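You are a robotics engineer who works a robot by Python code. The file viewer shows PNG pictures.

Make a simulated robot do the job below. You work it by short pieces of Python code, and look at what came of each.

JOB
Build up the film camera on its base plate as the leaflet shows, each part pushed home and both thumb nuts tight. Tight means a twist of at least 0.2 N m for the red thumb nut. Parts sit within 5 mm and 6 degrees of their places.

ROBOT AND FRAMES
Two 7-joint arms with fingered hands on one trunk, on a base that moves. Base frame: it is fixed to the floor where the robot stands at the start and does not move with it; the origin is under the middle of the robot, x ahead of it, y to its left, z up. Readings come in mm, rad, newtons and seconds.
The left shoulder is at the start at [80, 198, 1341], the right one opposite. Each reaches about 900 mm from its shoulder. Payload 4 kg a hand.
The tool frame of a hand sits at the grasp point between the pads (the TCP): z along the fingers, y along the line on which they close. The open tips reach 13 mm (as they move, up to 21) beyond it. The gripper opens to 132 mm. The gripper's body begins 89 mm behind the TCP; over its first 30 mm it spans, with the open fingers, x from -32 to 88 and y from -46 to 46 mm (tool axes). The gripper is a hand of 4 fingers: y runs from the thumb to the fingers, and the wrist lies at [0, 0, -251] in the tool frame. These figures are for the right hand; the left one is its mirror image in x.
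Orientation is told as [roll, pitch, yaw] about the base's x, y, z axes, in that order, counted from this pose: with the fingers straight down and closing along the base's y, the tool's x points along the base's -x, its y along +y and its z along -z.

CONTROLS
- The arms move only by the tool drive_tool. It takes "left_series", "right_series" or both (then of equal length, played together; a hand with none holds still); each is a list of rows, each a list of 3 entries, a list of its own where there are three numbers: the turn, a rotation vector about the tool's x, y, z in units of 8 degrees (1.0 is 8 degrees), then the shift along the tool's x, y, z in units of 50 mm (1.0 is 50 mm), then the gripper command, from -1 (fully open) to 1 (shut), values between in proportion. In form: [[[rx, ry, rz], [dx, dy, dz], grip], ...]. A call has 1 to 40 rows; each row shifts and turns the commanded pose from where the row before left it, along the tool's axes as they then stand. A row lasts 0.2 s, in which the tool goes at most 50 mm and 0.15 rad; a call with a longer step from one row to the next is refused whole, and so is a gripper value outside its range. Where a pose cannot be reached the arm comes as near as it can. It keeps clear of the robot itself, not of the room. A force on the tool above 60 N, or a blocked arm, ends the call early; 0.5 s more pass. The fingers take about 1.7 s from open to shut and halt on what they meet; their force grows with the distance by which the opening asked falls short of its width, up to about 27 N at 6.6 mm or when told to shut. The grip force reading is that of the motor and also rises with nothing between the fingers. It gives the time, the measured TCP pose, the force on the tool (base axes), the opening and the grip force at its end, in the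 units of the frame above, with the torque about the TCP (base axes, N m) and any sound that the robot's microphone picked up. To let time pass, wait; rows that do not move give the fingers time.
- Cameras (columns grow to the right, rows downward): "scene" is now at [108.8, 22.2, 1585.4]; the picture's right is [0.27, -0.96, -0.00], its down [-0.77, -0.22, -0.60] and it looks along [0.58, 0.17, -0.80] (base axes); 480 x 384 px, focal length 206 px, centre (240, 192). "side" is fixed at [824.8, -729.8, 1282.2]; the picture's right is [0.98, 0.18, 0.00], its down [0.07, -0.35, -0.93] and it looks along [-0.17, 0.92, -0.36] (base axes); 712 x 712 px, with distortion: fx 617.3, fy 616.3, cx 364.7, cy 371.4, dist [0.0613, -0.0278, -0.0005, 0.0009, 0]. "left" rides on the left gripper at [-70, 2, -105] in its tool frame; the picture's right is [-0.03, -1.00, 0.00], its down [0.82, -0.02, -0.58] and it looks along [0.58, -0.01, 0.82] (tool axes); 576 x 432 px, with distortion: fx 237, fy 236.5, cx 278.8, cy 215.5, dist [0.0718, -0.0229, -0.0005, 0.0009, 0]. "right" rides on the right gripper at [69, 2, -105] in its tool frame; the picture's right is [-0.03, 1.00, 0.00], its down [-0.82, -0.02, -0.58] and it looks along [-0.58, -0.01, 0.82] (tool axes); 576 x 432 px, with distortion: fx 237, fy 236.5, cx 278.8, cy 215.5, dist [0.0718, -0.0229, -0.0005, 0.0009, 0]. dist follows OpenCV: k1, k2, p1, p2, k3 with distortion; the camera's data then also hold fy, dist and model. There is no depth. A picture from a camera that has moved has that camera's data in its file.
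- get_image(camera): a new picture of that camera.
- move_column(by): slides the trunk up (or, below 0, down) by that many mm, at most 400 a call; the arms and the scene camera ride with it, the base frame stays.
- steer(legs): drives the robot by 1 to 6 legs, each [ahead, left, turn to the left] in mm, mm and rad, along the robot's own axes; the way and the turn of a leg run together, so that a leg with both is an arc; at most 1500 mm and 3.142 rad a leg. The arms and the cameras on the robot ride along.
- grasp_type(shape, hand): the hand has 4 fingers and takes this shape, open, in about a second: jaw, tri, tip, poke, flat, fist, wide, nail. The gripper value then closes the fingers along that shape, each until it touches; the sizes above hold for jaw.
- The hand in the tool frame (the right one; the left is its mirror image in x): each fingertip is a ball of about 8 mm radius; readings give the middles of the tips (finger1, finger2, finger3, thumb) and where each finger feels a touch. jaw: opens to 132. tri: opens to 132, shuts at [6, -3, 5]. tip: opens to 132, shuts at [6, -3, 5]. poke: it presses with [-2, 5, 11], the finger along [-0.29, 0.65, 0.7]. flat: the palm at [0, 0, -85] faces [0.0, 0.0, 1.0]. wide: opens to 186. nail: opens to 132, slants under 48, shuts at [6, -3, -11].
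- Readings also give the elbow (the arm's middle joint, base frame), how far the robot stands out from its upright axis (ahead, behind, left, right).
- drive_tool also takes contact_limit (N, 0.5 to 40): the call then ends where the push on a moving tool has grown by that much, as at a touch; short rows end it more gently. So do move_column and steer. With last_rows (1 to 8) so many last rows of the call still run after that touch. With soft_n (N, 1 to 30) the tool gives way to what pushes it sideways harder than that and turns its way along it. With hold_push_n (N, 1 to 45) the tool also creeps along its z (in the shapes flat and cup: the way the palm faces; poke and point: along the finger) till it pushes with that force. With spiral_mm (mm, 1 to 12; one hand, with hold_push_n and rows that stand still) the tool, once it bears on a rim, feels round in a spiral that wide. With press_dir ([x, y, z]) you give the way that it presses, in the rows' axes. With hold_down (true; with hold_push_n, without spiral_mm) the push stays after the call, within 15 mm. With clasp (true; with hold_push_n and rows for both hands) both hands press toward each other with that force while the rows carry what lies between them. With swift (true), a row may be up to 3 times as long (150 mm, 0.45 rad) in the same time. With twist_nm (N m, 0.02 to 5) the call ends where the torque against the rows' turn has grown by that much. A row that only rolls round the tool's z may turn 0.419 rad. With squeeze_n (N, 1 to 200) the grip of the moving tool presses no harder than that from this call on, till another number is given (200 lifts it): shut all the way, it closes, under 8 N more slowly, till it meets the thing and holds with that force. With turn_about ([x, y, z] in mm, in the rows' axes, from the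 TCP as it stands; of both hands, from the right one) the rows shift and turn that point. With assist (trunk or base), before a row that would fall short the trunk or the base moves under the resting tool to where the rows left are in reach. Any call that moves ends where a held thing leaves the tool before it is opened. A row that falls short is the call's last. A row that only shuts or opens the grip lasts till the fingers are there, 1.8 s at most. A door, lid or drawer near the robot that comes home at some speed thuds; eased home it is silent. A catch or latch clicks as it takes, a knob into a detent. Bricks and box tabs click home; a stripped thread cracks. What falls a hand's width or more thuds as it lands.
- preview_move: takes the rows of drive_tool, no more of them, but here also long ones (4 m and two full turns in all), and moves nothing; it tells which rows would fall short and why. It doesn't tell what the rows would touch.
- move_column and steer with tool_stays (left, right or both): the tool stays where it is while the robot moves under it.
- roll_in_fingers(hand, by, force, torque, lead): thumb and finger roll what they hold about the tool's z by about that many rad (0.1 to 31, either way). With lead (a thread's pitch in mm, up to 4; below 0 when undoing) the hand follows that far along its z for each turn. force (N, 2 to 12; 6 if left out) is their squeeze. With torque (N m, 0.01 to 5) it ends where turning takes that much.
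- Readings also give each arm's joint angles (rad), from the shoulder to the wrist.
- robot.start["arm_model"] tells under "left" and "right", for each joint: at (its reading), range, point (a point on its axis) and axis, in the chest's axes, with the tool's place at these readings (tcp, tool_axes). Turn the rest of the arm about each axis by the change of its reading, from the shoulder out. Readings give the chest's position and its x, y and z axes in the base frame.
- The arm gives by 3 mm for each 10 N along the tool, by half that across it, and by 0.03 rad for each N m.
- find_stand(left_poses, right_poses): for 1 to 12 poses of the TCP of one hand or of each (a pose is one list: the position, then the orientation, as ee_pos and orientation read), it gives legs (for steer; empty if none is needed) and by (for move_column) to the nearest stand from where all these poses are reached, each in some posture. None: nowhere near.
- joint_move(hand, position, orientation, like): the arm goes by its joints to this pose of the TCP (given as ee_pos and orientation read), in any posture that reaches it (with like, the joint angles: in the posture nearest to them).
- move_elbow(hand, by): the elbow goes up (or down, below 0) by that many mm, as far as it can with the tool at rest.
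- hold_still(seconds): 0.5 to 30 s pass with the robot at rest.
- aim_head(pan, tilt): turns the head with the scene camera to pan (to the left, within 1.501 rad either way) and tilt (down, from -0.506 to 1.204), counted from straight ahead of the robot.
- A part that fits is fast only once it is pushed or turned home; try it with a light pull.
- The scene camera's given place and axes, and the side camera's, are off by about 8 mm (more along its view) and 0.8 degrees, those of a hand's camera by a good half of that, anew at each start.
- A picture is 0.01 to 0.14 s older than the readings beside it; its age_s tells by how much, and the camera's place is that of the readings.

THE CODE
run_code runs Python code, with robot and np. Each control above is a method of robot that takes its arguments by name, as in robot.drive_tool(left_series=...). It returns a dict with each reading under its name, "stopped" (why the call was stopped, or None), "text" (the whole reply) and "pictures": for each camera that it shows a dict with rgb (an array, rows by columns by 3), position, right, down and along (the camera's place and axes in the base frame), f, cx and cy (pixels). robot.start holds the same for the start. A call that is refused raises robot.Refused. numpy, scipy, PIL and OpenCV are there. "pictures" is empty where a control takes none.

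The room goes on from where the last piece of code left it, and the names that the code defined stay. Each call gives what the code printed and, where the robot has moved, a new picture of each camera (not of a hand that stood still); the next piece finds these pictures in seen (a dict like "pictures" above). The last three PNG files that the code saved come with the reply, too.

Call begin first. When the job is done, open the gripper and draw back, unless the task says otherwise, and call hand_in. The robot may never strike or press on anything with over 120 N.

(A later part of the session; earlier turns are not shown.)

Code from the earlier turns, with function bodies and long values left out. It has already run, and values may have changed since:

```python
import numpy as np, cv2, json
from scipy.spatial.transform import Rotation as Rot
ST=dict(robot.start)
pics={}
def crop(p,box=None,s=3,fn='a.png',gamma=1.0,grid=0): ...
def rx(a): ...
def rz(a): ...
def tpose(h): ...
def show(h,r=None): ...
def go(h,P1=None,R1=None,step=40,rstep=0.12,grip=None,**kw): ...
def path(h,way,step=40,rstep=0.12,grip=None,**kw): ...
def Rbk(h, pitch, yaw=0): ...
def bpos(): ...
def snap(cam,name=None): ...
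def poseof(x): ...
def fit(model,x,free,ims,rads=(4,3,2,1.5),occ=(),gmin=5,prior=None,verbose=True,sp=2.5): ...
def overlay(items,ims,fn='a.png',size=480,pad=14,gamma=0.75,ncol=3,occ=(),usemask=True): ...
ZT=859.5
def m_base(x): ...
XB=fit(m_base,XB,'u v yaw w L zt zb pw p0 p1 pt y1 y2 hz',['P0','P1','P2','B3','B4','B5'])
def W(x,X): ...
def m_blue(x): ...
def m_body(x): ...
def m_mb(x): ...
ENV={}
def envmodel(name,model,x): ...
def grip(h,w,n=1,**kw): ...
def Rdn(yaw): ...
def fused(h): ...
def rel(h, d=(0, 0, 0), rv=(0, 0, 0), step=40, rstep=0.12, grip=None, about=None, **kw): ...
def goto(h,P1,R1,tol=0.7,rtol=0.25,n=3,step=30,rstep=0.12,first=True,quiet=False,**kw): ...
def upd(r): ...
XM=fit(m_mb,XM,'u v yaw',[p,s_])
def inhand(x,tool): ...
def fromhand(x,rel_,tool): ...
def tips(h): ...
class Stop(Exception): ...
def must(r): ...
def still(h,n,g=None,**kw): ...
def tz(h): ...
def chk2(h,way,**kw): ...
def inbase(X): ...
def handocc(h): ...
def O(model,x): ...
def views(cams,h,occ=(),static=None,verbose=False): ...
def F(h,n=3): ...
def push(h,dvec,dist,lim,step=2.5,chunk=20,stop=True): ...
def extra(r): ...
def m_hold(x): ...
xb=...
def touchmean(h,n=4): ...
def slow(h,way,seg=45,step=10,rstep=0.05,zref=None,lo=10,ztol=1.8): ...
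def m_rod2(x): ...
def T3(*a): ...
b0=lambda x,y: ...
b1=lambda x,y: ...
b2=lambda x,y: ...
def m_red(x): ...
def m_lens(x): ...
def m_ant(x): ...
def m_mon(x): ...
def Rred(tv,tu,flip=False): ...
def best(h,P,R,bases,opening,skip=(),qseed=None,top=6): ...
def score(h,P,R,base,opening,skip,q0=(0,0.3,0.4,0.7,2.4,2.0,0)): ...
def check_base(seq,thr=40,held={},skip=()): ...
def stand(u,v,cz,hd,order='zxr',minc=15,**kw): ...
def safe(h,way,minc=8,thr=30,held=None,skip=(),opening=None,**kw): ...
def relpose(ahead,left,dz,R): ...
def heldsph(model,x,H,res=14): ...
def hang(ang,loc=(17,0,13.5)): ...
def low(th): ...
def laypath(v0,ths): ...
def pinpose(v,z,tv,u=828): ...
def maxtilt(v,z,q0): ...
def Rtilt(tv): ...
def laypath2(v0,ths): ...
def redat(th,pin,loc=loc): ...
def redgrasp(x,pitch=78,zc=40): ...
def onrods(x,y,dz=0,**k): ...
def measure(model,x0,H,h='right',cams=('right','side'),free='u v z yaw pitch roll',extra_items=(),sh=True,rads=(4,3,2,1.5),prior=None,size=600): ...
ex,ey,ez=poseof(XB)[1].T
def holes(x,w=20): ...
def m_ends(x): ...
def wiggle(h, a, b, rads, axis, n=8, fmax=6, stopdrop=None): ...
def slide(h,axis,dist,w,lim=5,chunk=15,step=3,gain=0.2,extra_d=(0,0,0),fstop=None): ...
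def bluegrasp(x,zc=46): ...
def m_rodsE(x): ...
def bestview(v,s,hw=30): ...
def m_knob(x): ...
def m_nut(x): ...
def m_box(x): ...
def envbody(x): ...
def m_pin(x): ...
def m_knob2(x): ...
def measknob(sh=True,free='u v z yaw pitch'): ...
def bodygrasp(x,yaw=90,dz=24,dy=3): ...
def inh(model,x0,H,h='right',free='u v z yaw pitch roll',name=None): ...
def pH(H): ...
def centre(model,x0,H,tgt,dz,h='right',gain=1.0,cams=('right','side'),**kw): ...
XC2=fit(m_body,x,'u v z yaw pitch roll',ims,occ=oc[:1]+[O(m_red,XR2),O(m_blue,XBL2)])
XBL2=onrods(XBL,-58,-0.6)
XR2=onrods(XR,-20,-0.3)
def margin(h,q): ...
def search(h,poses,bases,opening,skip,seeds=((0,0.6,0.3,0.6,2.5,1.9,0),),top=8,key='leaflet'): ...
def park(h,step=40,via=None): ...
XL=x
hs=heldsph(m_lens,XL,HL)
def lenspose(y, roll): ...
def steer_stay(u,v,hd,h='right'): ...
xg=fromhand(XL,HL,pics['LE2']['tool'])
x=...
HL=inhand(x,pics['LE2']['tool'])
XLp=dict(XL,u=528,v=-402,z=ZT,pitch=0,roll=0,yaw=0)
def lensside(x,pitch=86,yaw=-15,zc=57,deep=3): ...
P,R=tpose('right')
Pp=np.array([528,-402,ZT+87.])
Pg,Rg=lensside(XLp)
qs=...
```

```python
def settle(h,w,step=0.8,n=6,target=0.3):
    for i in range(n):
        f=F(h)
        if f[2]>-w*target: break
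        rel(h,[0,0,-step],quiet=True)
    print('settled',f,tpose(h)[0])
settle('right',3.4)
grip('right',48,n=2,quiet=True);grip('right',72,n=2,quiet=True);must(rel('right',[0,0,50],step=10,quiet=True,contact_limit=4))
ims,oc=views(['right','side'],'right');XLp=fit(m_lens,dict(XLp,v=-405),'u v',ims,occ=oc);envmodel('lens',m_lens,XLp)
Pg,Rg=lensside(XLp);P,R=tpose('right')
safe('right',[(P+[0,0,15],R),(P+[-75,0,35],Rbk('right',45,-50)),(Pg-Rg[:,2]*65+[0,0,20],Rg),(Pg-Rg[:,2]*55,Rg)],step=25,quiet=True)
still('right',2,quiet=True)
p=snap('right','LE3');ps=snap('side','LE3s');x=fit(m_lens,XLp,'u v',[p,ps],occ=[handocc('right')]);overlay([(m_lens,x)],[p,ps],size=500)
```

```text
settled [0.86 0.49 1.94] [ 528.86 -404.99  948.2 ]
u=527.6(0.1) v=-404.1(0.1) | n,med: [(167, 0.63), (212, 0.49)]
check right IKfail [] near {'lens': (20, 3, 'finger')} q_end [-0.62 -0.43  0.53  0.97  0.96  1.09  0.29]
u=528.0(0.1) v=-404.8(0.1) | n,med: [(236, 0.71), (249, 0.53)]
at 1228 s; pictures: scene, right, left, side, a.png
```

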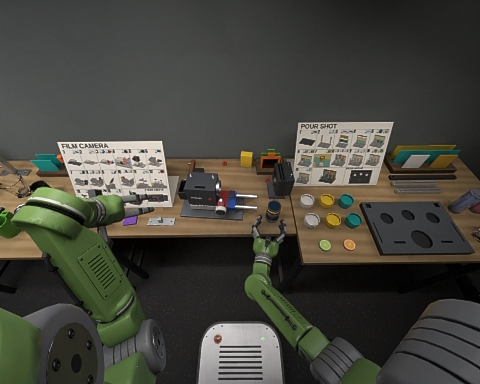

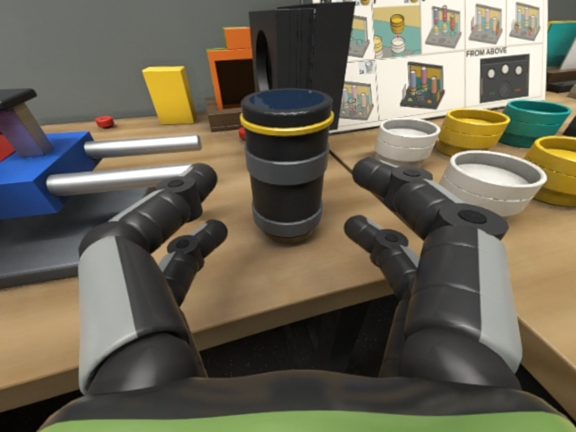

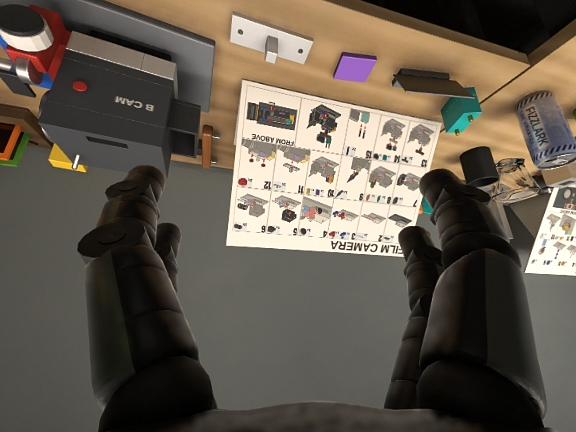

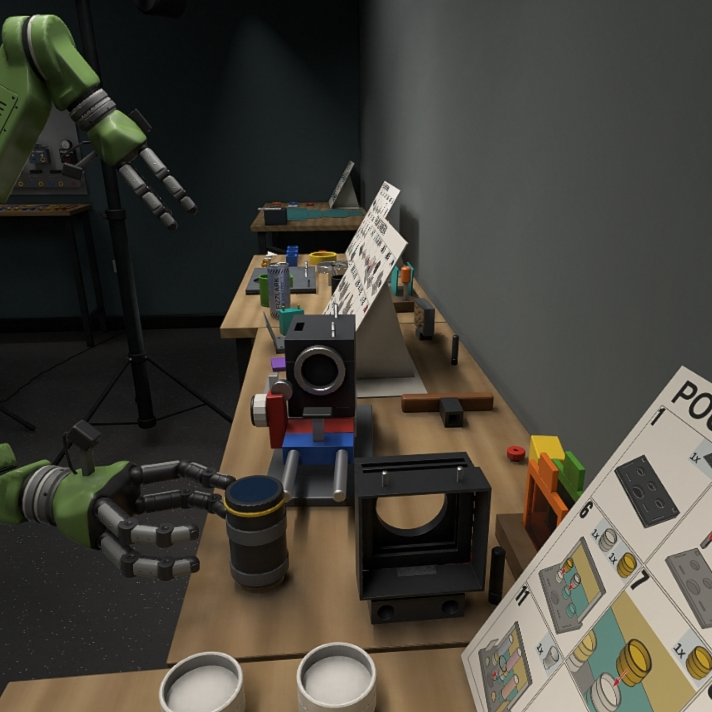

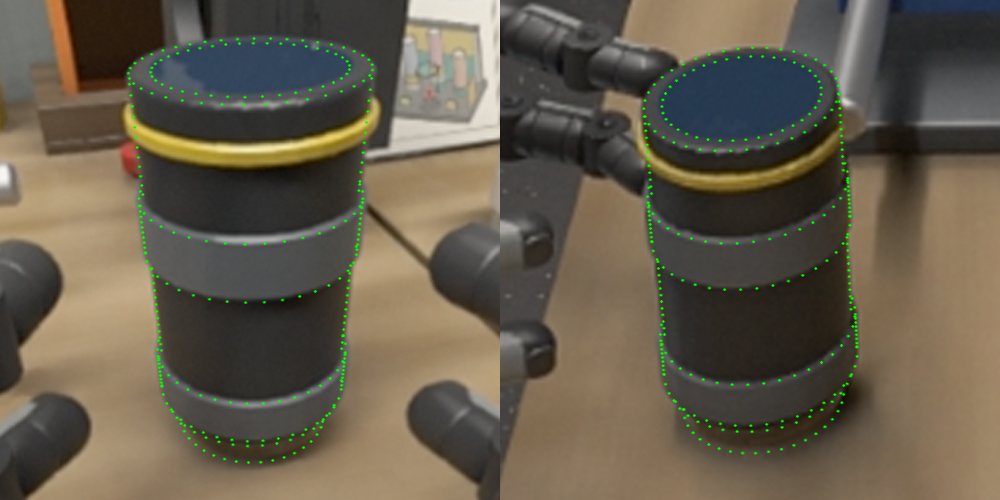

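```python
XLp=x;XL.update(r=27.8,ra=29.2,z1=11.0,r0=24.0);XLp.update(r=27.8,ra=29.2,z1=11.0,r0=24.0)
Pg,Rg=lensside(XLp,pitch=88,zc=55.5,deep=2.5);chk2('right',[(Pg,Rg)],skip=('lens',),thr=30)
goto('right',Pg,Rg,step=8,contact_limit=4,n=1)
grip('right',62,n=1,quiet=True);grip('right',None,n=1,squeeze_n=22);print(touchmean('right'));tips('right');print(F('right'))
HL=inhand(XLp,fused('right'));pH(HL)
must(rel('right',[0,0,10],step=3,quiet=True));print(F('right',5),tz('right'))
upd(robot.hold_still(seconds=3));print(touchmean('right'))
x,ims=measure(m_lens,XLp,HL,free='u v z pitch roll',size=500);HL=inhand(x,fused('right'));pH(HL)
```

```text
check right IKfail [] near {'rods': (16, 0, 'finger'), 'table': (28, 0, 'finger')} q_end [-0.46 -0.22  0.4   0.85  0.81  0.98  0.45]
right at [ 525.97 -403.8   914.91] err [-0.36 -0.4   0.18] [0.19 0.01 0.06] F [ 0.32 -0.71  0.2 ] q [-0.47 -0.23  0.41  0.86  0.81  0.99  0.45] chestz 1432.7
right T-pos [ 525.55 -402.38  915.8 ] ori [  5.04  88.12 170.06] F [-0.12  0.66  0.2 ] M [-0.    0.02  0.  ] open 50.3 gf 22.1 q [-0.46 -0.23  0.41  0.86  0.81  0.99  0.45] 
[[ 17.95  28.05   4.03]
 [-18.2   28.33   4.  ]
 [-18.05 -26.88   4.83]
 [ 18.23 -27.05   3.9 ]]
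tips [[17.4, 32.7, 5.4], [-17.7, 32.9, 3.4], [-17.9, -32.4, 4.5], [18.6, -31.7, 5.4]] touch [[17.7, 28.0, 4.1], [-18.6, 29.1, 4.0], [-17.4, -27.0, 5.2], [18.2, -26.9, 4.1]]
[ 1.23 -0.23  0.7 ]
in hand [-55.64   0.83   3.86] [-121.26   15.84 -117.26]
[-0.21  0.09 -3.14] n=4 open 50.3 gf 21.7 touch z [3.9, 2.7, 5.2, 4.1]
[[ 18.17  28.1    4.12]
 [-18.48  27.85   4.22]
 [-18.05 -26.95   5.1 ]
 [ 18.12 -27.08   4.1 ]]
u=528.5(0.2) v=-404.9(0.3) z=869.0(0.1) pitch=-0.6(0.1) roll=0.1(0.2) | n,med: [(136, 0.58), (211, 0.45)]
in hand [-55.08   0.04   4.08] [-121.72   15.56 -116.54]
at 1245 s; pictures: scene, right, side, a.png
```

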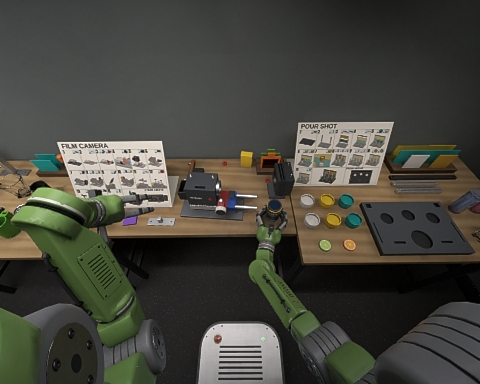

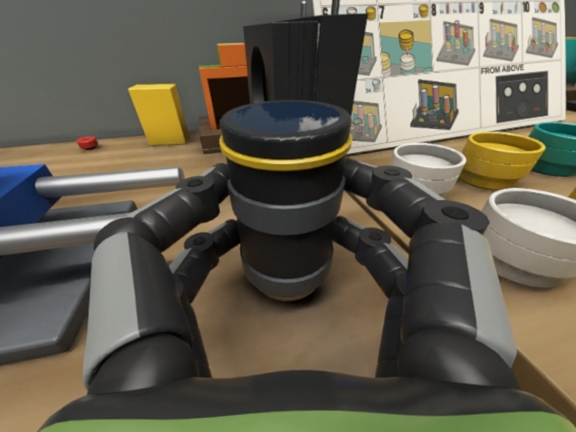

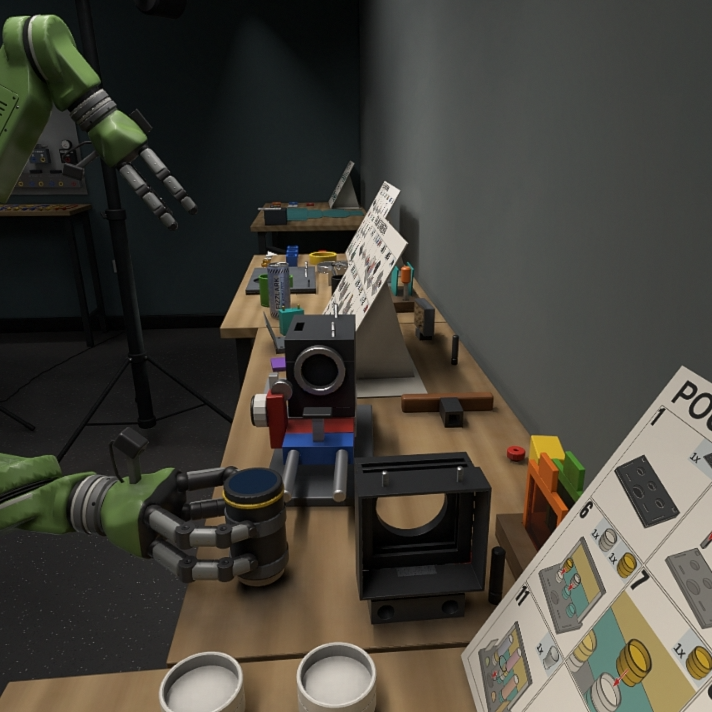

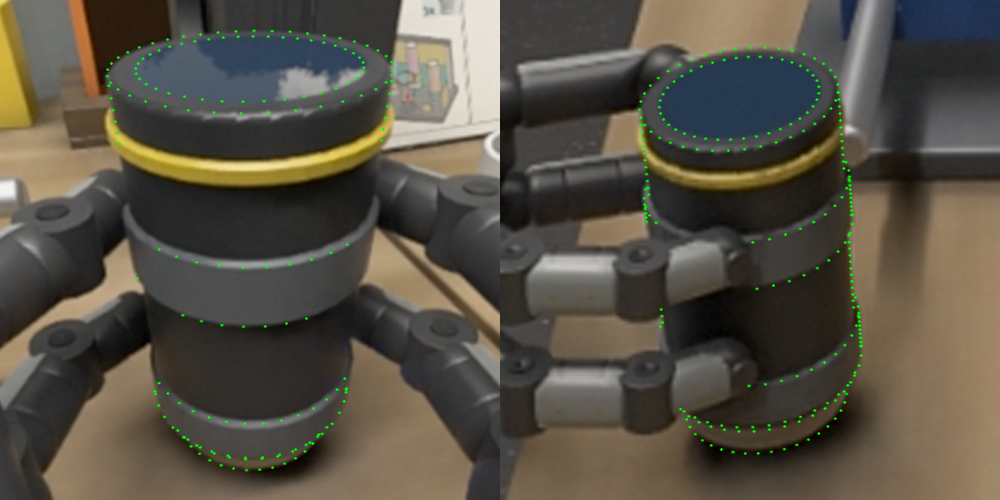

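```python
ENV.pop('lens',None);hs=heldsph(m_lens,XL,HL)
Rln=poseof(XB)[1]@rx(90)   # lens z -> -ey
print(Rln[:,2]@ey)
def lensat(y,z=138.6,x_=0):
    p_=W(XB,[x_,y,z]);a=-ey;zt=HL[1][:,2]   # lens axis in tool coordinates
    R0_=Rdn(90+XB['yaw']);R=Rot.align_vectors([a],[R0_@zt])[0].as_matrix()@R0_
    return p_-R@HL[0],R
Pm_,Rm_=lensat(-30);P,R=tpose('right')
way=[(P+[-5,0,20],R),(np.array([520,-410,945.]),Rbk('right',45,-45)),(np.array([525,-415,935.]),Rm_)]
f,w,qs=chk2('right',way,held=hs,thr=30);print(np.array(qs))
assert not f and min([v[0] for v in w.values()]+[99])>8
slow('right',way,zref=4.4,ztol=2.2,step=8,rstep=0.06)
print(touchmean('right'));upd(robot.hold_still(seconds=4));print(touchmean('right'))
```

```text
-1.0000000000000002
check right IKfail [] near {'table': (26, 1, 'held'), 'rods': (22, 2, 'held')} q_end [-0.07  0.12  0.89  0.61  2.54  1.97 -0.51]
[[-0.47 -0.34  0.51  0.96  0.91  0.94  0.34]
 [-0.46 -0.27  1.    0.81  1.92  1.56 -0.67]
 [-0.07  0.12  0.89  0.61  2.54  1.97 -0.51]]
wp [ 520.92 -403.63  944.9 ] n=4 open 50.3 gf 22.0 touch z [3.9, 4.2, 4.8, 3.9]
wp [ 520. -410.  945.] n=4 open 50.0 gf 21.7 touch z [4.2, 4.2, 5.3, 5.2]
wp [ 525. -415.  935.] n=4 open 50.2 gf 22.2 touch z [4.4, 3.7, 5.2, 4.7]
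[[ 18.22  27.88   3.62]
 [-17.95  28.08   3.9 ]
 [-18.23 -26.8    5.15]
 [ 18.88 -26.85   4.97]]
[[ 17.88  28.25   4.25]
 [-18.38  28.05   3.97]
 [-17.88 -27.4    5.1 ]
 [ 17.65 -26.95   5.  ]]
at 1265 s; pictures: scene, right, side
```

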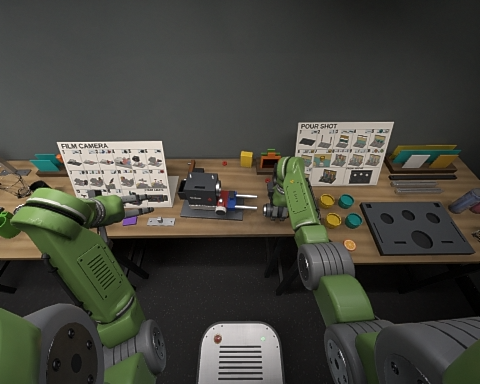

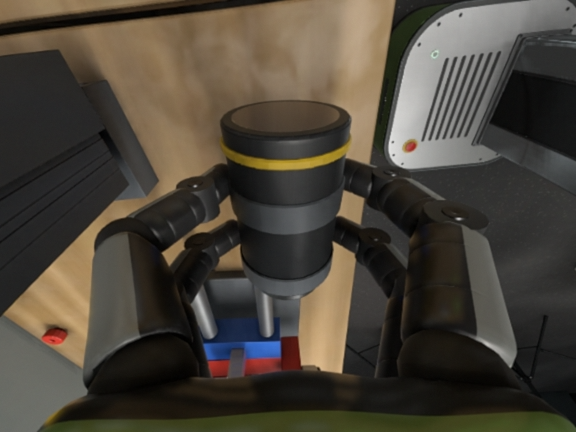

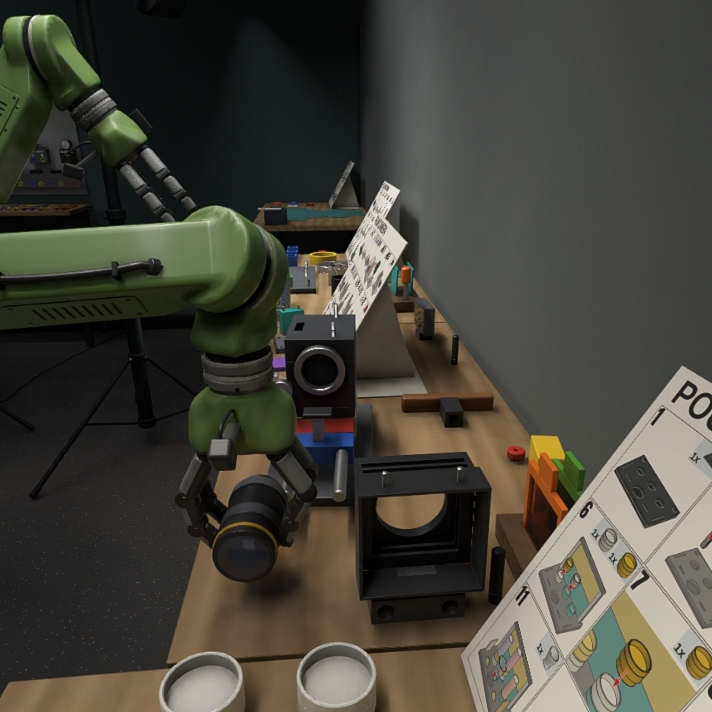

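```python
XLh=dict(XL,R=Rln);P,R=tpose('right')
w1=lensat(-60,150);w2=lensat(-22,141)
way=[(np.array([535,-390,1010.]),R),w1,w2]
f,w,qs=chk2('right',way+[lensat(0)],held=hs,thr=20);print(np.array(qs))
slow('right',way,zref=4.4,ztol=2.2,step=9)
goto('right',*lensat(-20,139),step=2,n=1)
def measlens(sh=True):
    x,ims=measure(m_lens,XLh,HL,free='u v z pitch roll',sh=False)
    Pm,Rm=poseof(x);print('rear',inbase(Pm),'axis',np.degrees(Rm[:,2]@poseof(XB)[1]))
    if sh: overlay([(m_lens,x),(m_body,XC2)],ims,size=650,occ=[handocc('right')])
    return x,ims
x,ims=measlens()
xb=fit(m_body,XC2,'u v z mz',ims,occ=[handocc('right'),O(m_lens,x),O(m_red,XR2),O(m_blue,XBL2)],prior=dict(u=1,v=1,z=1,mz=1));print(inbase(W(xb,[0,-71.2,xb['mz']])))
```

```text
check right IKfail [] near {'blue': (4, 3, 'held'), 'red': (5, 3, 'finger'), 'body': (-7, 3, 'held')} q_end [-0.39  0.8   0.41  0.35  2.58  1.87 -0.15]
[[-0.12  0.14  1.06  0.57  2.42  2.18 -0.57]
 [-0.29  0.59  0.66  0.41  2.52  2.   -0.31]
 [-0.35  0.71  0.51  0.38  2.56  1.92 -0.2 ]
 [-0.39  0.8   0.41  0.35  2.58  1.87 -0.15]]
Traceback (most recent call last):
  File "code183", line 5, in <module>
    slow('right',way,zref=4.4,ztol=2.2,step=9)
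    ~~~~^^^^^^^^^^^^^^^^^^^^^^^^^^^^^^^^^^^^^^
  File "code71", line 11, in slow
    must(go(h,Pk,Rk,step=step,rstep=rstep,quiet=True))
    ~~~~^^^^^^^^^^^^^^^^^^^^^^^^^^^^^^^^^^^^^^^^^^^^^^
  File "code41", line 4, in must
    if r is not None and r['stopped']: raise Stop(r['stopped'])
                                       ^^^^^^^^^^^^^^^^^^^^^^^^
Stop: stopped in row 4 (right hand): the held thing left the tool; the commanded pose is now the measured one
at 1267 s; pictures: scene, right, side
```

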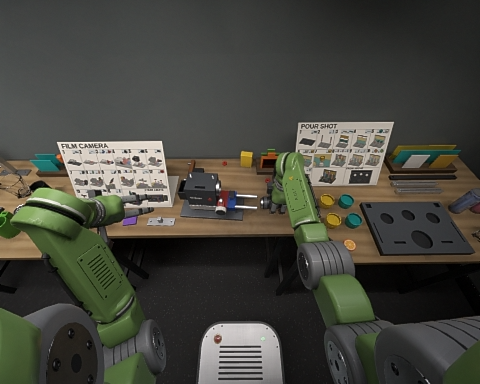

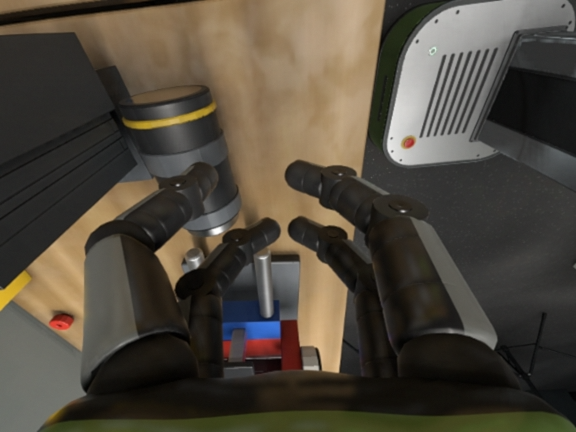

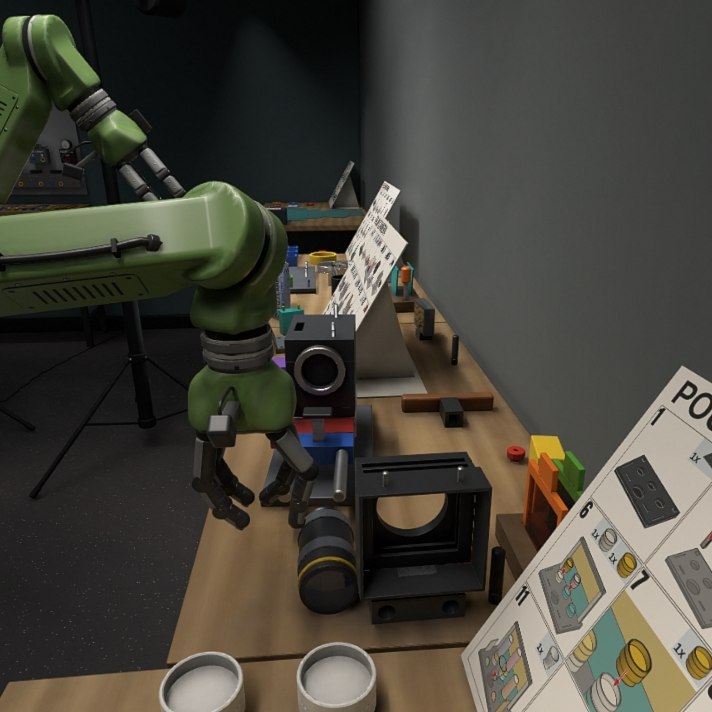

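```python
print(ST.get('heard'),{k:v for k,v in ST.items() if 'sound' in k or 'heard' in k});show('right')
must(rel('right',[0,0,60],step=15,quiet=True));grip('right',100,n=3,quiet=True)
safe('right',[(np.array([565,-410,1075.]),Rdn(60))],quiet=True);still('right',2,quiet=True)
STATIC=[(m_base,XB),(m_red,XR2),(m_blue,XBL2),(m_body,XC2)]
ims,oc=views(['right','side'],'right',verbose=True);pics['LF0'],pics['LF0s']=ims
crop(ims[0],s=2,fn='b.png')
xm=fit(m_mb,XM,'u v yaw',ims,occ=oc);overlay([(m_mb,xm)],ims,size=600,occ=oc)
```

```text
snap {'heard': 'snap'}
right T-pos [ 527.18 -410.54  953.1 ] ori [-0.11 -2.46 85.83] F [-0.43 -0.4   0.1 ] M [-0.02  0.02 -0.02] open 4.7 gf 0.1 q [-0.08  0.09  0.95  0.62  2.51  2.03 -0.52] 
check right IKfail [] near {} q_end [-0.1   0.32  1.04  0.5   2.26  2.37 -0.27]
reg right [ 0.77  1.09 -1.07 -0.12  0.06 -0.08] 887
reg side [ 0.01  0.13  0.37 -0.03  0.01 -0.07] 1065
u=676.5(0.1) v=-402.1(0.1) yaw=1.7(0.1) | n,med: [(390, 0.29), (676, 0.29)]
at 1273 s; pictures: scene, right, side, b.png, a.png
```

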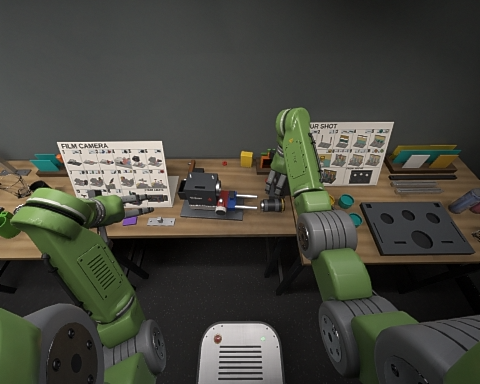

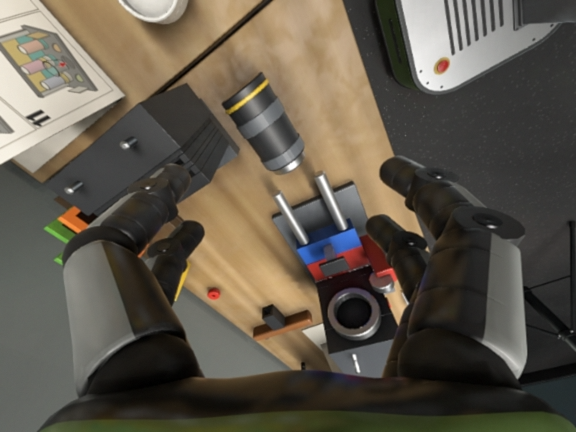

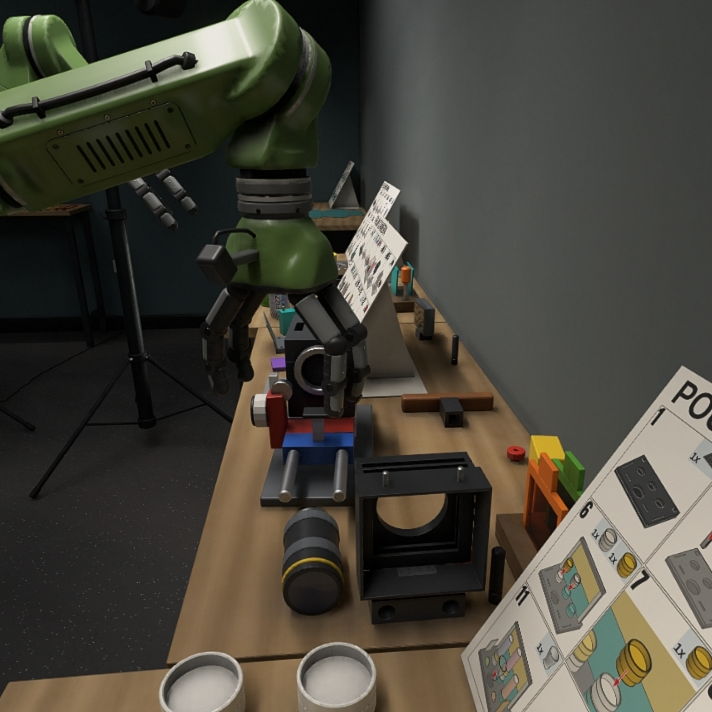

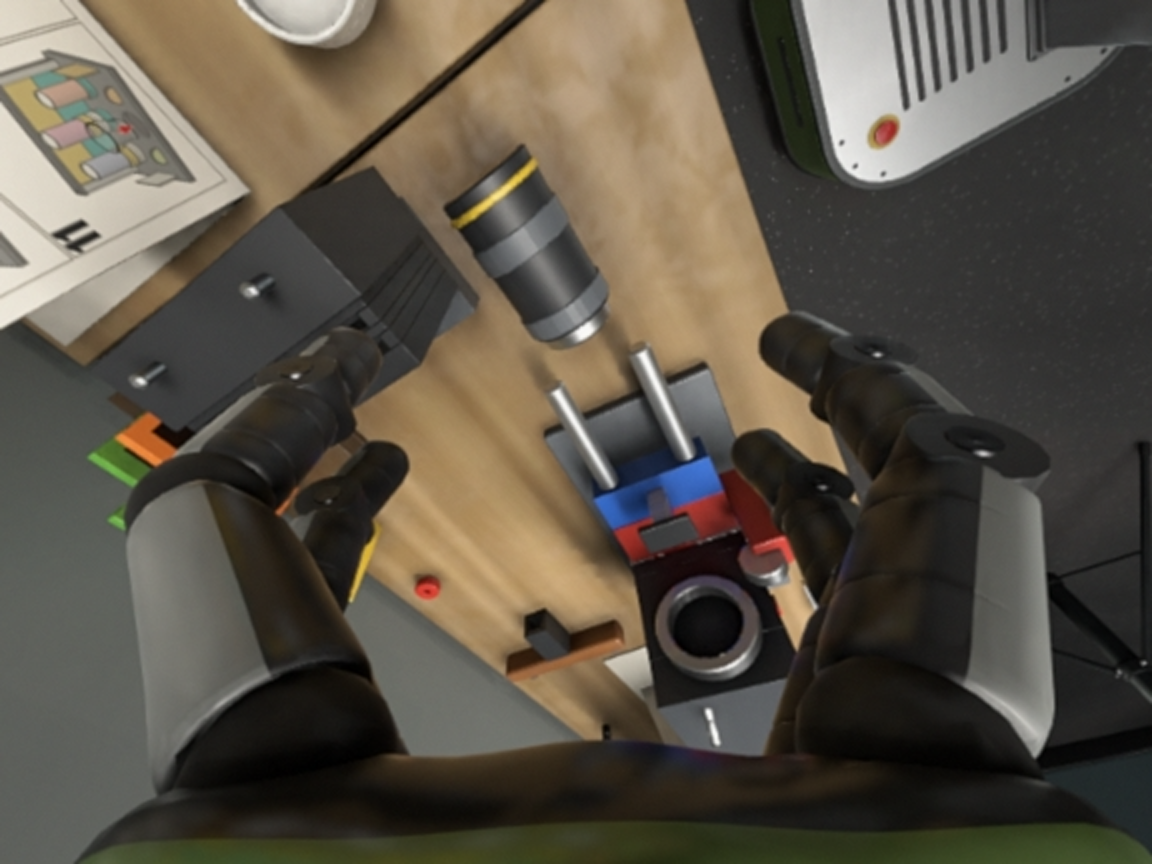

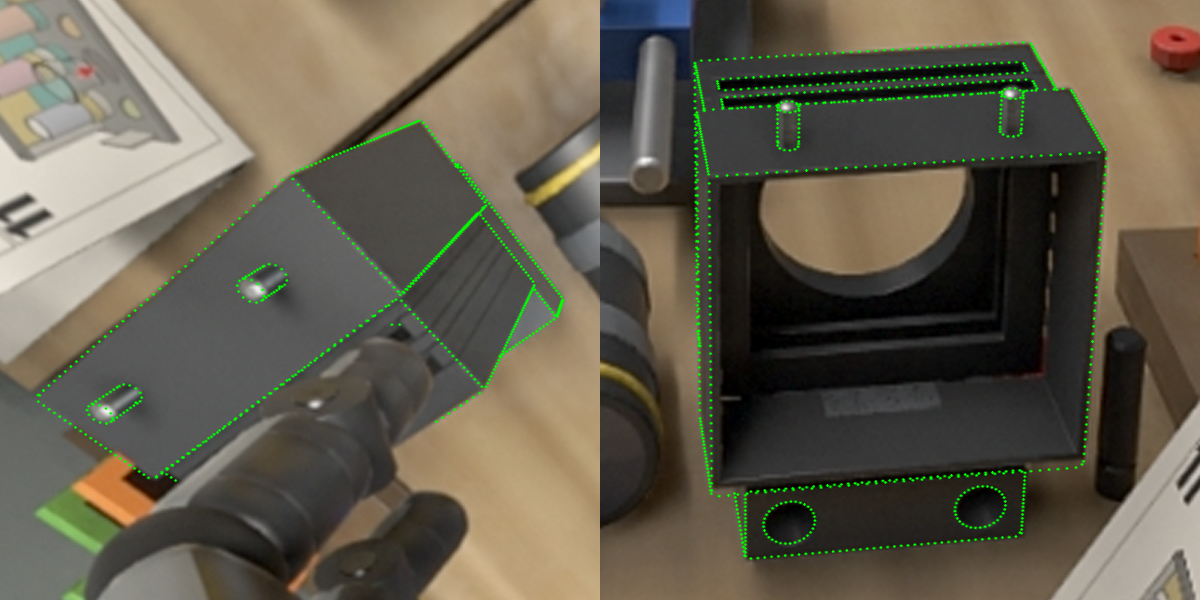

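```python
XM=xm;envmodel('mb',m_mb,XM)
p2=snap('side','LF1s');t2=ST['time'] if 'time' in ST else None
x0=dict(XL,R=rx(90),u=582,v=-360,z=ZT+28,yaw=0,pitch=0,roll=0)
xa=fit(m_lens,x0,'u v z pitch',['LF0','LF0s'],occ=oc,rads=(8,5,3,2),prior=dict(z=1))
xb=fit(m_lens,xa,'u',[p2],occ=oc,rads=(8,5,3,2));print(t2)
overlay([(m_lens,xa)],['LF0','LF0s','LF1s'],size=450,occ=oc,pad=25)
```

```text
u=580.1(0.2) v=-357.6(0.2) z=887.0(0.2) pitch=1.2(0.2) | n,med: [(273, 0.47), (249, 0.46)]
u=579.6(0.1) | n,med: [(253, 0.44)]
None
at 1273 s; pictures: a.png
```

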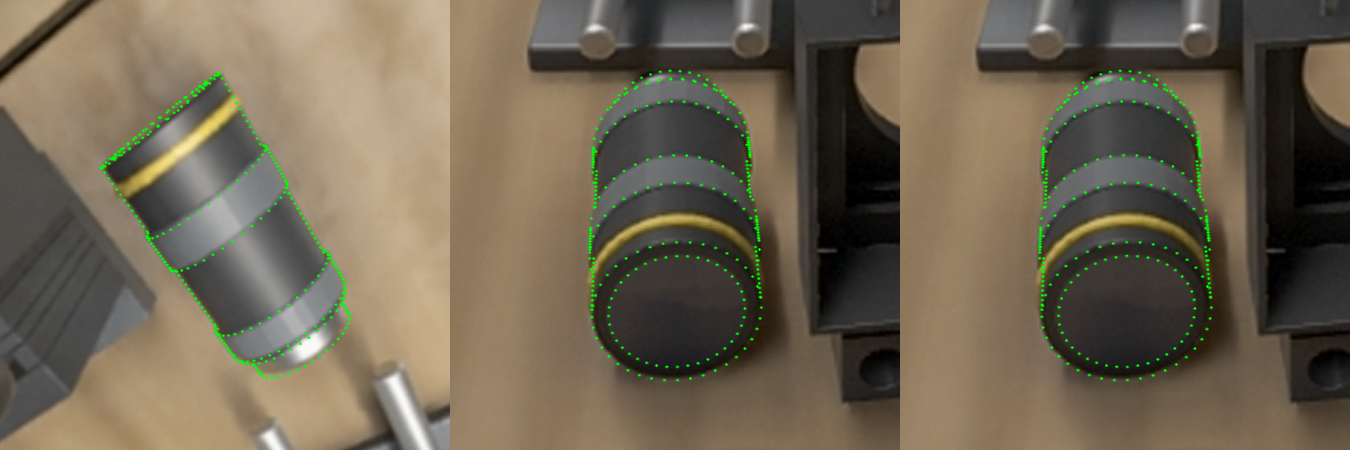

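```python
XLf=xa
def Rlean(a,yaw): return rz(yaw)@rx(a)@Rdn(90)
def lensgrip(Pm,axis_yaw,lean,zc=55,deep=6):
    # Pm rear centre; lens front toward -v rotated by axis_yaw
    R=Rlean(lean,axis_yaw);c=Pm+rz(axis_yaw)@[0,-zc,-deep];return c-R@[0,0,5],R
for lean in(15,20):
    poses=[lensgrip(np.array([528,-358,887.]),0,lean),lensgrip(W(XB,[0,-60,150]),XB['yaw'],lean),lensgrip(W(XB,[0,0,138.6]),XB['yaw'],lean)]
    print(lean);o=search('right',poses,[(u,v,z,0) for u in(-40,20) for v in(-200,-260,-320) for z in(1300,1350,1400)],60,(),seeds=[(-0.1,0.1,0.9,0.6,2.6,2.0,-0.5)],top=4,key='mb')
Pm,Rm=poseof(XLf);ay=np.degrees(np.arctan2(Rm[0,2],-Rm[1,2]));print(ay)
for zc in(28,31,34):
    Pc,Rc=lensgrip(Pm,ay,0,zc=zc,deep=-4);chk2('right',[(Pc+[0,0,90],Rc),(Pc,Rc),(Pc+[-50,0,0],Rc)],opening=64,thr=25)
```

```text
15
(20, -200, 1300, 0) {'table': 8, 'mb': 26, 'apron': 38, 'legR': 38, 'red': 5, 'blue': 22, 'knob': 31, 'body': 19} 0.31 [ 0.19 -0.21  1.31  0.7   2.54  2.34 -0.99] [-0.21  0.21  1.2   0.6   2.44  2.47 -0.57]
(20, -260, 1300, 0) {'table': 8, 'mb': 26, 'apron': 38, 'legR': 38, 'red': 5, 'blue': 22, 'knob': 31, 'body': 19} 0.3 [ 0.05 -0.23  1.3   0.76  2.56  2.31 -0.83] [-0.33  0.3   1.11  0.58  2.49  2.4  -0.41]
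(20, -320, 1300, 0) {'table': 8, 'mb': 26, 'apron': 38, 'legR': 38, 'red': 5, 'blue': 22, 'knob': 31, 'body': 19} 0.27 [-0.09 -0.22  1.26  0.8   2.59  2.27 -0.67] [-0.43  0.42  0.99  0.55  2.53  2.3  -0.26]
(-40, -200, 1300, 0) {'table': 8, 'mb': 26, 'apron': 38, 'legR': 38, 'red': 5, 'blue': 22, 'knob': 31, 'body': 19} 0.26 [ 0.17  0.12  1.1   0.54  2.6   2.25 -0.92] [-0.19  0.54  0.92  0.46  2.55  2.31 -0.5 ]
20
(20, -200, 1300, 0) {'table': 7, 'mb': 26, 'apron': 36, 'legR': 36, 'red': 7, 'blue': 20, 'knob': 32, 'body': 19} 0.24 [ 0.24 -0.18  1.29  0.68  2.62  2.35 -1.03] [-0.17  0.17  1.2   0.64  2.56  2.44 -0.55]
(20, -260, 1300, 0) {'table': 7, 'mb': 26, 'apron': 36, 'legR': 36, 'red': 7, 'blue': 20, 'knob': 32, 'body': 19} 0.21 [ 0.1  -0.22  1.28  0.76  2.65  2.31 -0.86] [-0.29  0.25  1.12  0.63  2.6   2.35 -0.39]
(-40, -200, 1300, 0) {'table': 7, 'mb': 26, 'apron': 36, 'legR': 36, 'red': 7, 'blue': 20, 'knob': 32, 'body': 19} 0.18 [ 0.21  0.14  1.07  0.53  2.68  2.25 -0.95] [-0.15  0.5   0.93  0.49  2.66  2.29 -0.5 ]
(20, -320, 1300, 0) {'table': 7, 'mb': 26, 'apron': 36, 'legR': 36, 'red': 7, 'blue': 20, 'knob': 32, 'body': 19} 0.18 [-0.04 -0.22  1.24  0.81  2.69  2.26 -0.69] [-0.4   0.36  1.02  0.59  2.65  2.25 -0.24]
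1.1938963840719292
check right IKfail [] near {'mb': (5, 1, 'finger'), 'rods': (14, 2, 'finger'), 'table': (23, 1, 'finger')} q_end [-0.15  0.23  0.7   0.6   2.56  1.84 -0.46]
check right IKfail [] near {'mb': (3, 0, 'finger'), 'rods': (17, 2, 'finger'), 'table': (23, 1, 'finger')} q_end [-0.15  0.23  0.7   0.6   2.56  1.84 -0.46]
check right IKfail [] near {'mb': (1, 0, 'finger'), 'rods': (20, 2, 'finger'), 'table': (23, 1, 'finger')} q_end [-0.14  0.23  0.7   0.6   2.56  1.84 -0.47]
at 1273 s; pictures: none, as the robot has not moved
```

```python
Pc,Rc=lensgrip(Pm,ay,0,zc=29,deep=-3)
grip('right',62,n=2,quiet=True)
safe('right',[(Pc+[-25,15,130],Rc),(Pc+[0,0,60],Rc)],step=15,quiet=True,minc=3,contact_limit=4)
goto('right',Pc+[0,0,32],Rc,step=6,n=1,contact_limit=3)
r=go('right',Pc,Rc,step=3,contact_limit=2.5);print(ST.get('right_touch'))
if not r['stopped']:
    r=rel('right',[-52,0,0],step=2.5,contact_limit=4);still('right',8,quiet=True);print(F('right'),ST.get('right_touch'))
ims,oc=views(['right','side'],'right')
x=fit(m_lens,dict(XLf,u=tpose('right')[0][0]),'u v pitch',ims,occ=oc,rads=(6,4,3,2));overlay([(m_lens,x)],ims,size=500,occ=oc,pad=25)
```

```text
check right IKfail [] near {'mb': (11, 1, 'finger'), 'rods': (30, 1, 'finger')} q_end [-0.14  0.46  0.66  0.45  2.53  1.91 -0.51]
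right at [ 581.   -386.51  926.51] err [-0.33 -0.04  0.5 ] [-0.02  0.12 -0.36] F [0.22 0.04 0.8 ] q [-0.14  0.48  0.57  0.47  2.56  1.83 -0.47] chestz 1433.3
right T-pos [ 578.87 -387.54  897.2 ] ori [-0.   -0.06 90.99] F [ 0.23 -0.27  1.  ] M [-0.01  0.01 -0.01] open 61.8 gf 0.1 q [-0.14  0.54  0.45  0.45  2.62  1.72 -0.41] 
None
right T-pos [ 527.4  -388.97  896.8 ] ori [-0.11 -0.06 90.99] F [0.18 0.26 0.1 ] M [0.01 0.01 0.02] open 61.7 gf 0.1 q [-0.15  0.19  0.75  0.58  2.56  1.84 -0.46] 
[ 0.17 -0.17  0.2 ] None
u=528.8(0.1) v=-359.2(0.1) pitch=1.2(0.1) | n,med: [(187, 0.48), (231, 0.52)]
at 1294 s; pictures: scene, right, side, a.png
```

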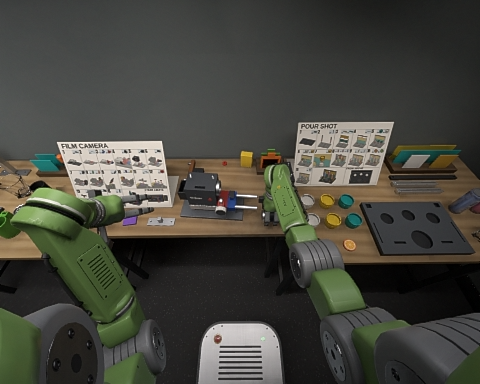

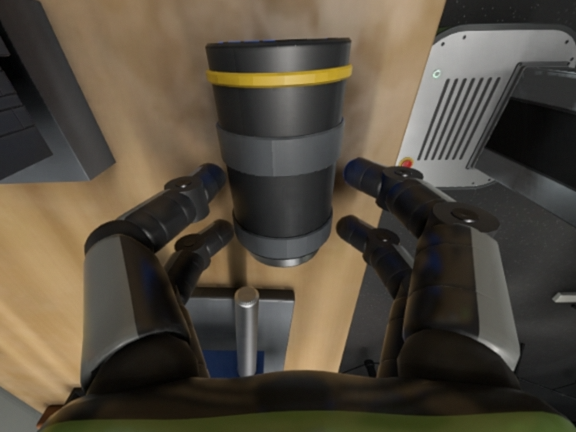

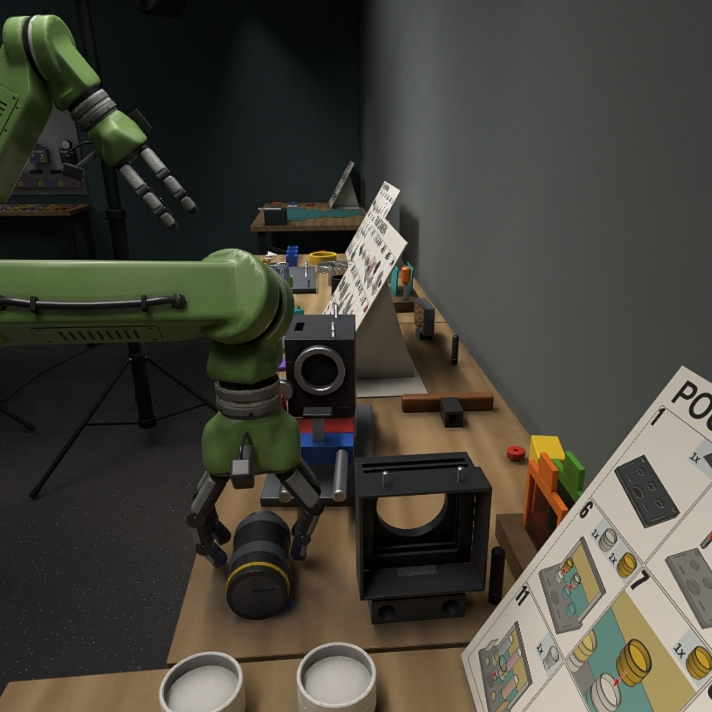

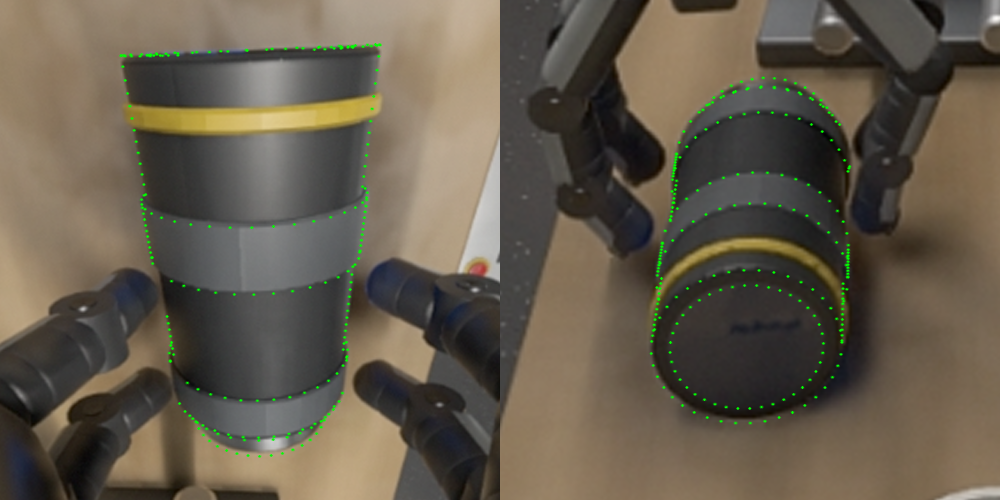

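```python
XLf=x;Pm,Rm=poseof(XLf);ay=np.degrees(np.arctan2(Rm[0,2],-Rm[1,2]));envmodel('lens',m_lens,XLf)
grip('right',70,n=2,quiet=True);must(rel('right',[0,0,70],step=8,quiet=True))
steer_stay(10,-230,0)
r=upd(robot.move_column(by=float(1320-ST['chest position'][2]),tool_stays='right'));extra(r);print(r['stopped'],ST['chest position']);show('right');show('left')
Pg,Rg=lensgrip(Pm,ay,18,zc=55,deep=6)
chk2('right',[(Pg+[0,0,60],Rg),(Pg,Rg)],skip=('lens',),thr=25)
```

```text
base check {('right', 'mb'): 25, ('right', 'lens'): 38, ('right', 'rods'): 33}
None (array([   8.2 , -224.88,    0.  ]), np.float64(-0.5729577951308238)) [ 528.97 -387.13  965.6 ]
  >> right hand out of reach, approached as far as the arm can: row 1
None [73.7, -214.9, 1345.1]
right T-pos [ 528.28 -388.08  967.7 ] ori [-0.   -0.06 90.99] F [-0.81 -0.29 -0.2 ] M [-0.    0.03 -0.01] open 69.4 gf 0.0 q [-0.09 -0.17  1.36  0.73  2.18  2.46 -0.89] 
left T-pos [ 437.11  101.02 1076.9 ] ori [  -0.     35.18 -165.76] F [-0.21 -1.09 -0.3 ] M [-0.03 -0.03  0.02] open 131.7 gf 0.1 q [ 0.45 -0.46  0.84  2.16  2.27  2.5   0.47] 
check right IKfail [] near {'mb': (21, 1, 'finger'), 'table': (7, 1, 'finger')} q_end [ 0.14 -0.1   1.05  0.78  2.66  2.23 -0.91]
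at 1304 s; pictures: scene, right, left, side
```

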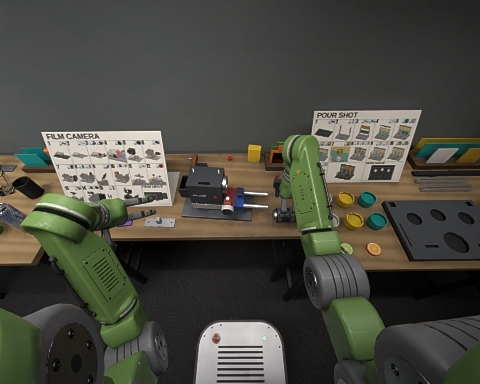

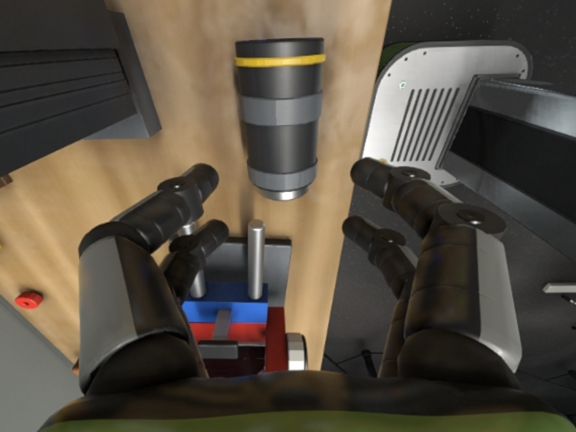

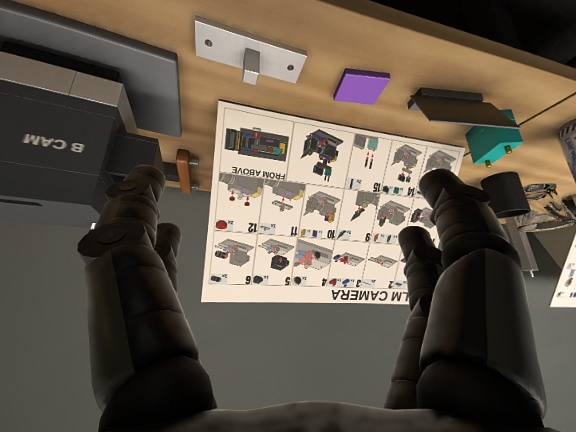

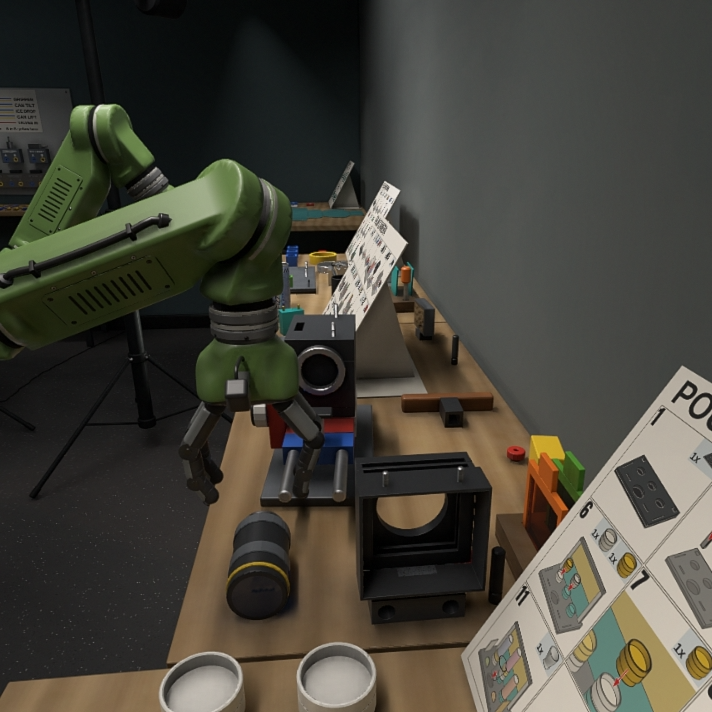

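```python
Pg,Rg=lensgrip(Pm,ay,18,zc=55,deep=7)
must(path('right',[(Pg+[0,0,55],Rg)],step=12,quiet=True));goto('right',Pg,Rg,step=5,n=1,contact_limit=3)
grip('right',60,n=1,quiet=True);grip('right',None,n=1,squeeze_n=12);still('right',4,quiet=True);print(touchmean('right'));tips('right');print(F('right'))
HL=inhand(XLf,fused('right'));pH(HL)
must(rel('right',[0,0,7],step=2,quiet=True));print(F('right'),tz('right'))
XLh=dict(XL,R=rx(90))
x,ims=measure(m_lens,XLh,HL,free='u v z pitch roll',size=500);HL=inhand(x,fused('right'));pH(HL)
```

```text
right at [ 529.84 -415.2   884.72] err [ 0.11 -0.57  0.05] [-0.14 -0.16  0.23] F [0.4  1.03 0.  ] q [ 0.14 -0.1   1.05  0.8   2.66  2.24 -0.91] chestz 1345.1
right T-pos [ 530.47 -417.93  885.4 ] ori [  0.17 -18.16  90.81] F [ 0.19 -0.05  0.1 ] M [0.   0.01 0.02] open 47.3 gf 12.7 q [ 0.15 -0.1   1.05  0.8   2.66  2.24 -0.91] 
[[ 18.12  24.82   3.28]
 [-17.85  28.1    5.08]
 [-17.75 -27.     5.  ]
 [ 18.3  -25.77   0.12]]
tips [[18.0, 29.3, 4.7], [-18.0, 32.9, 4.2], [-18.8, -32.0, 4.7], [17.9, -29.6, 4.6]] touch [[18.1, 25.0, 3.3], [-17.7, 28.1, 5.6], [-17.6, -26.8, 5.1], [18.4, -25.6, -0.2]]
[-0.04 -0.03  0.01]
in hand [-56.     0.91  15.68] [-82.22  82.63 -59.89]
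[ 0.48 -0.04 -3.05] n=4 open 47.2 gf 11.8 touch z [2.7, 4.6, 4.8, 0.1]
u=529.1(0.3) v=-358.0(0.2) z=893.6(0.3) pitch=1.2(0.2) roll=-0.8(0.2) | n,med: [(89, 0.24), (65, 0.53)]
in hand [-55.     0.42  16.96] [-82.68  83.17 -59.55]
at 1318 s; pictures: scene, right, side, a.png
```

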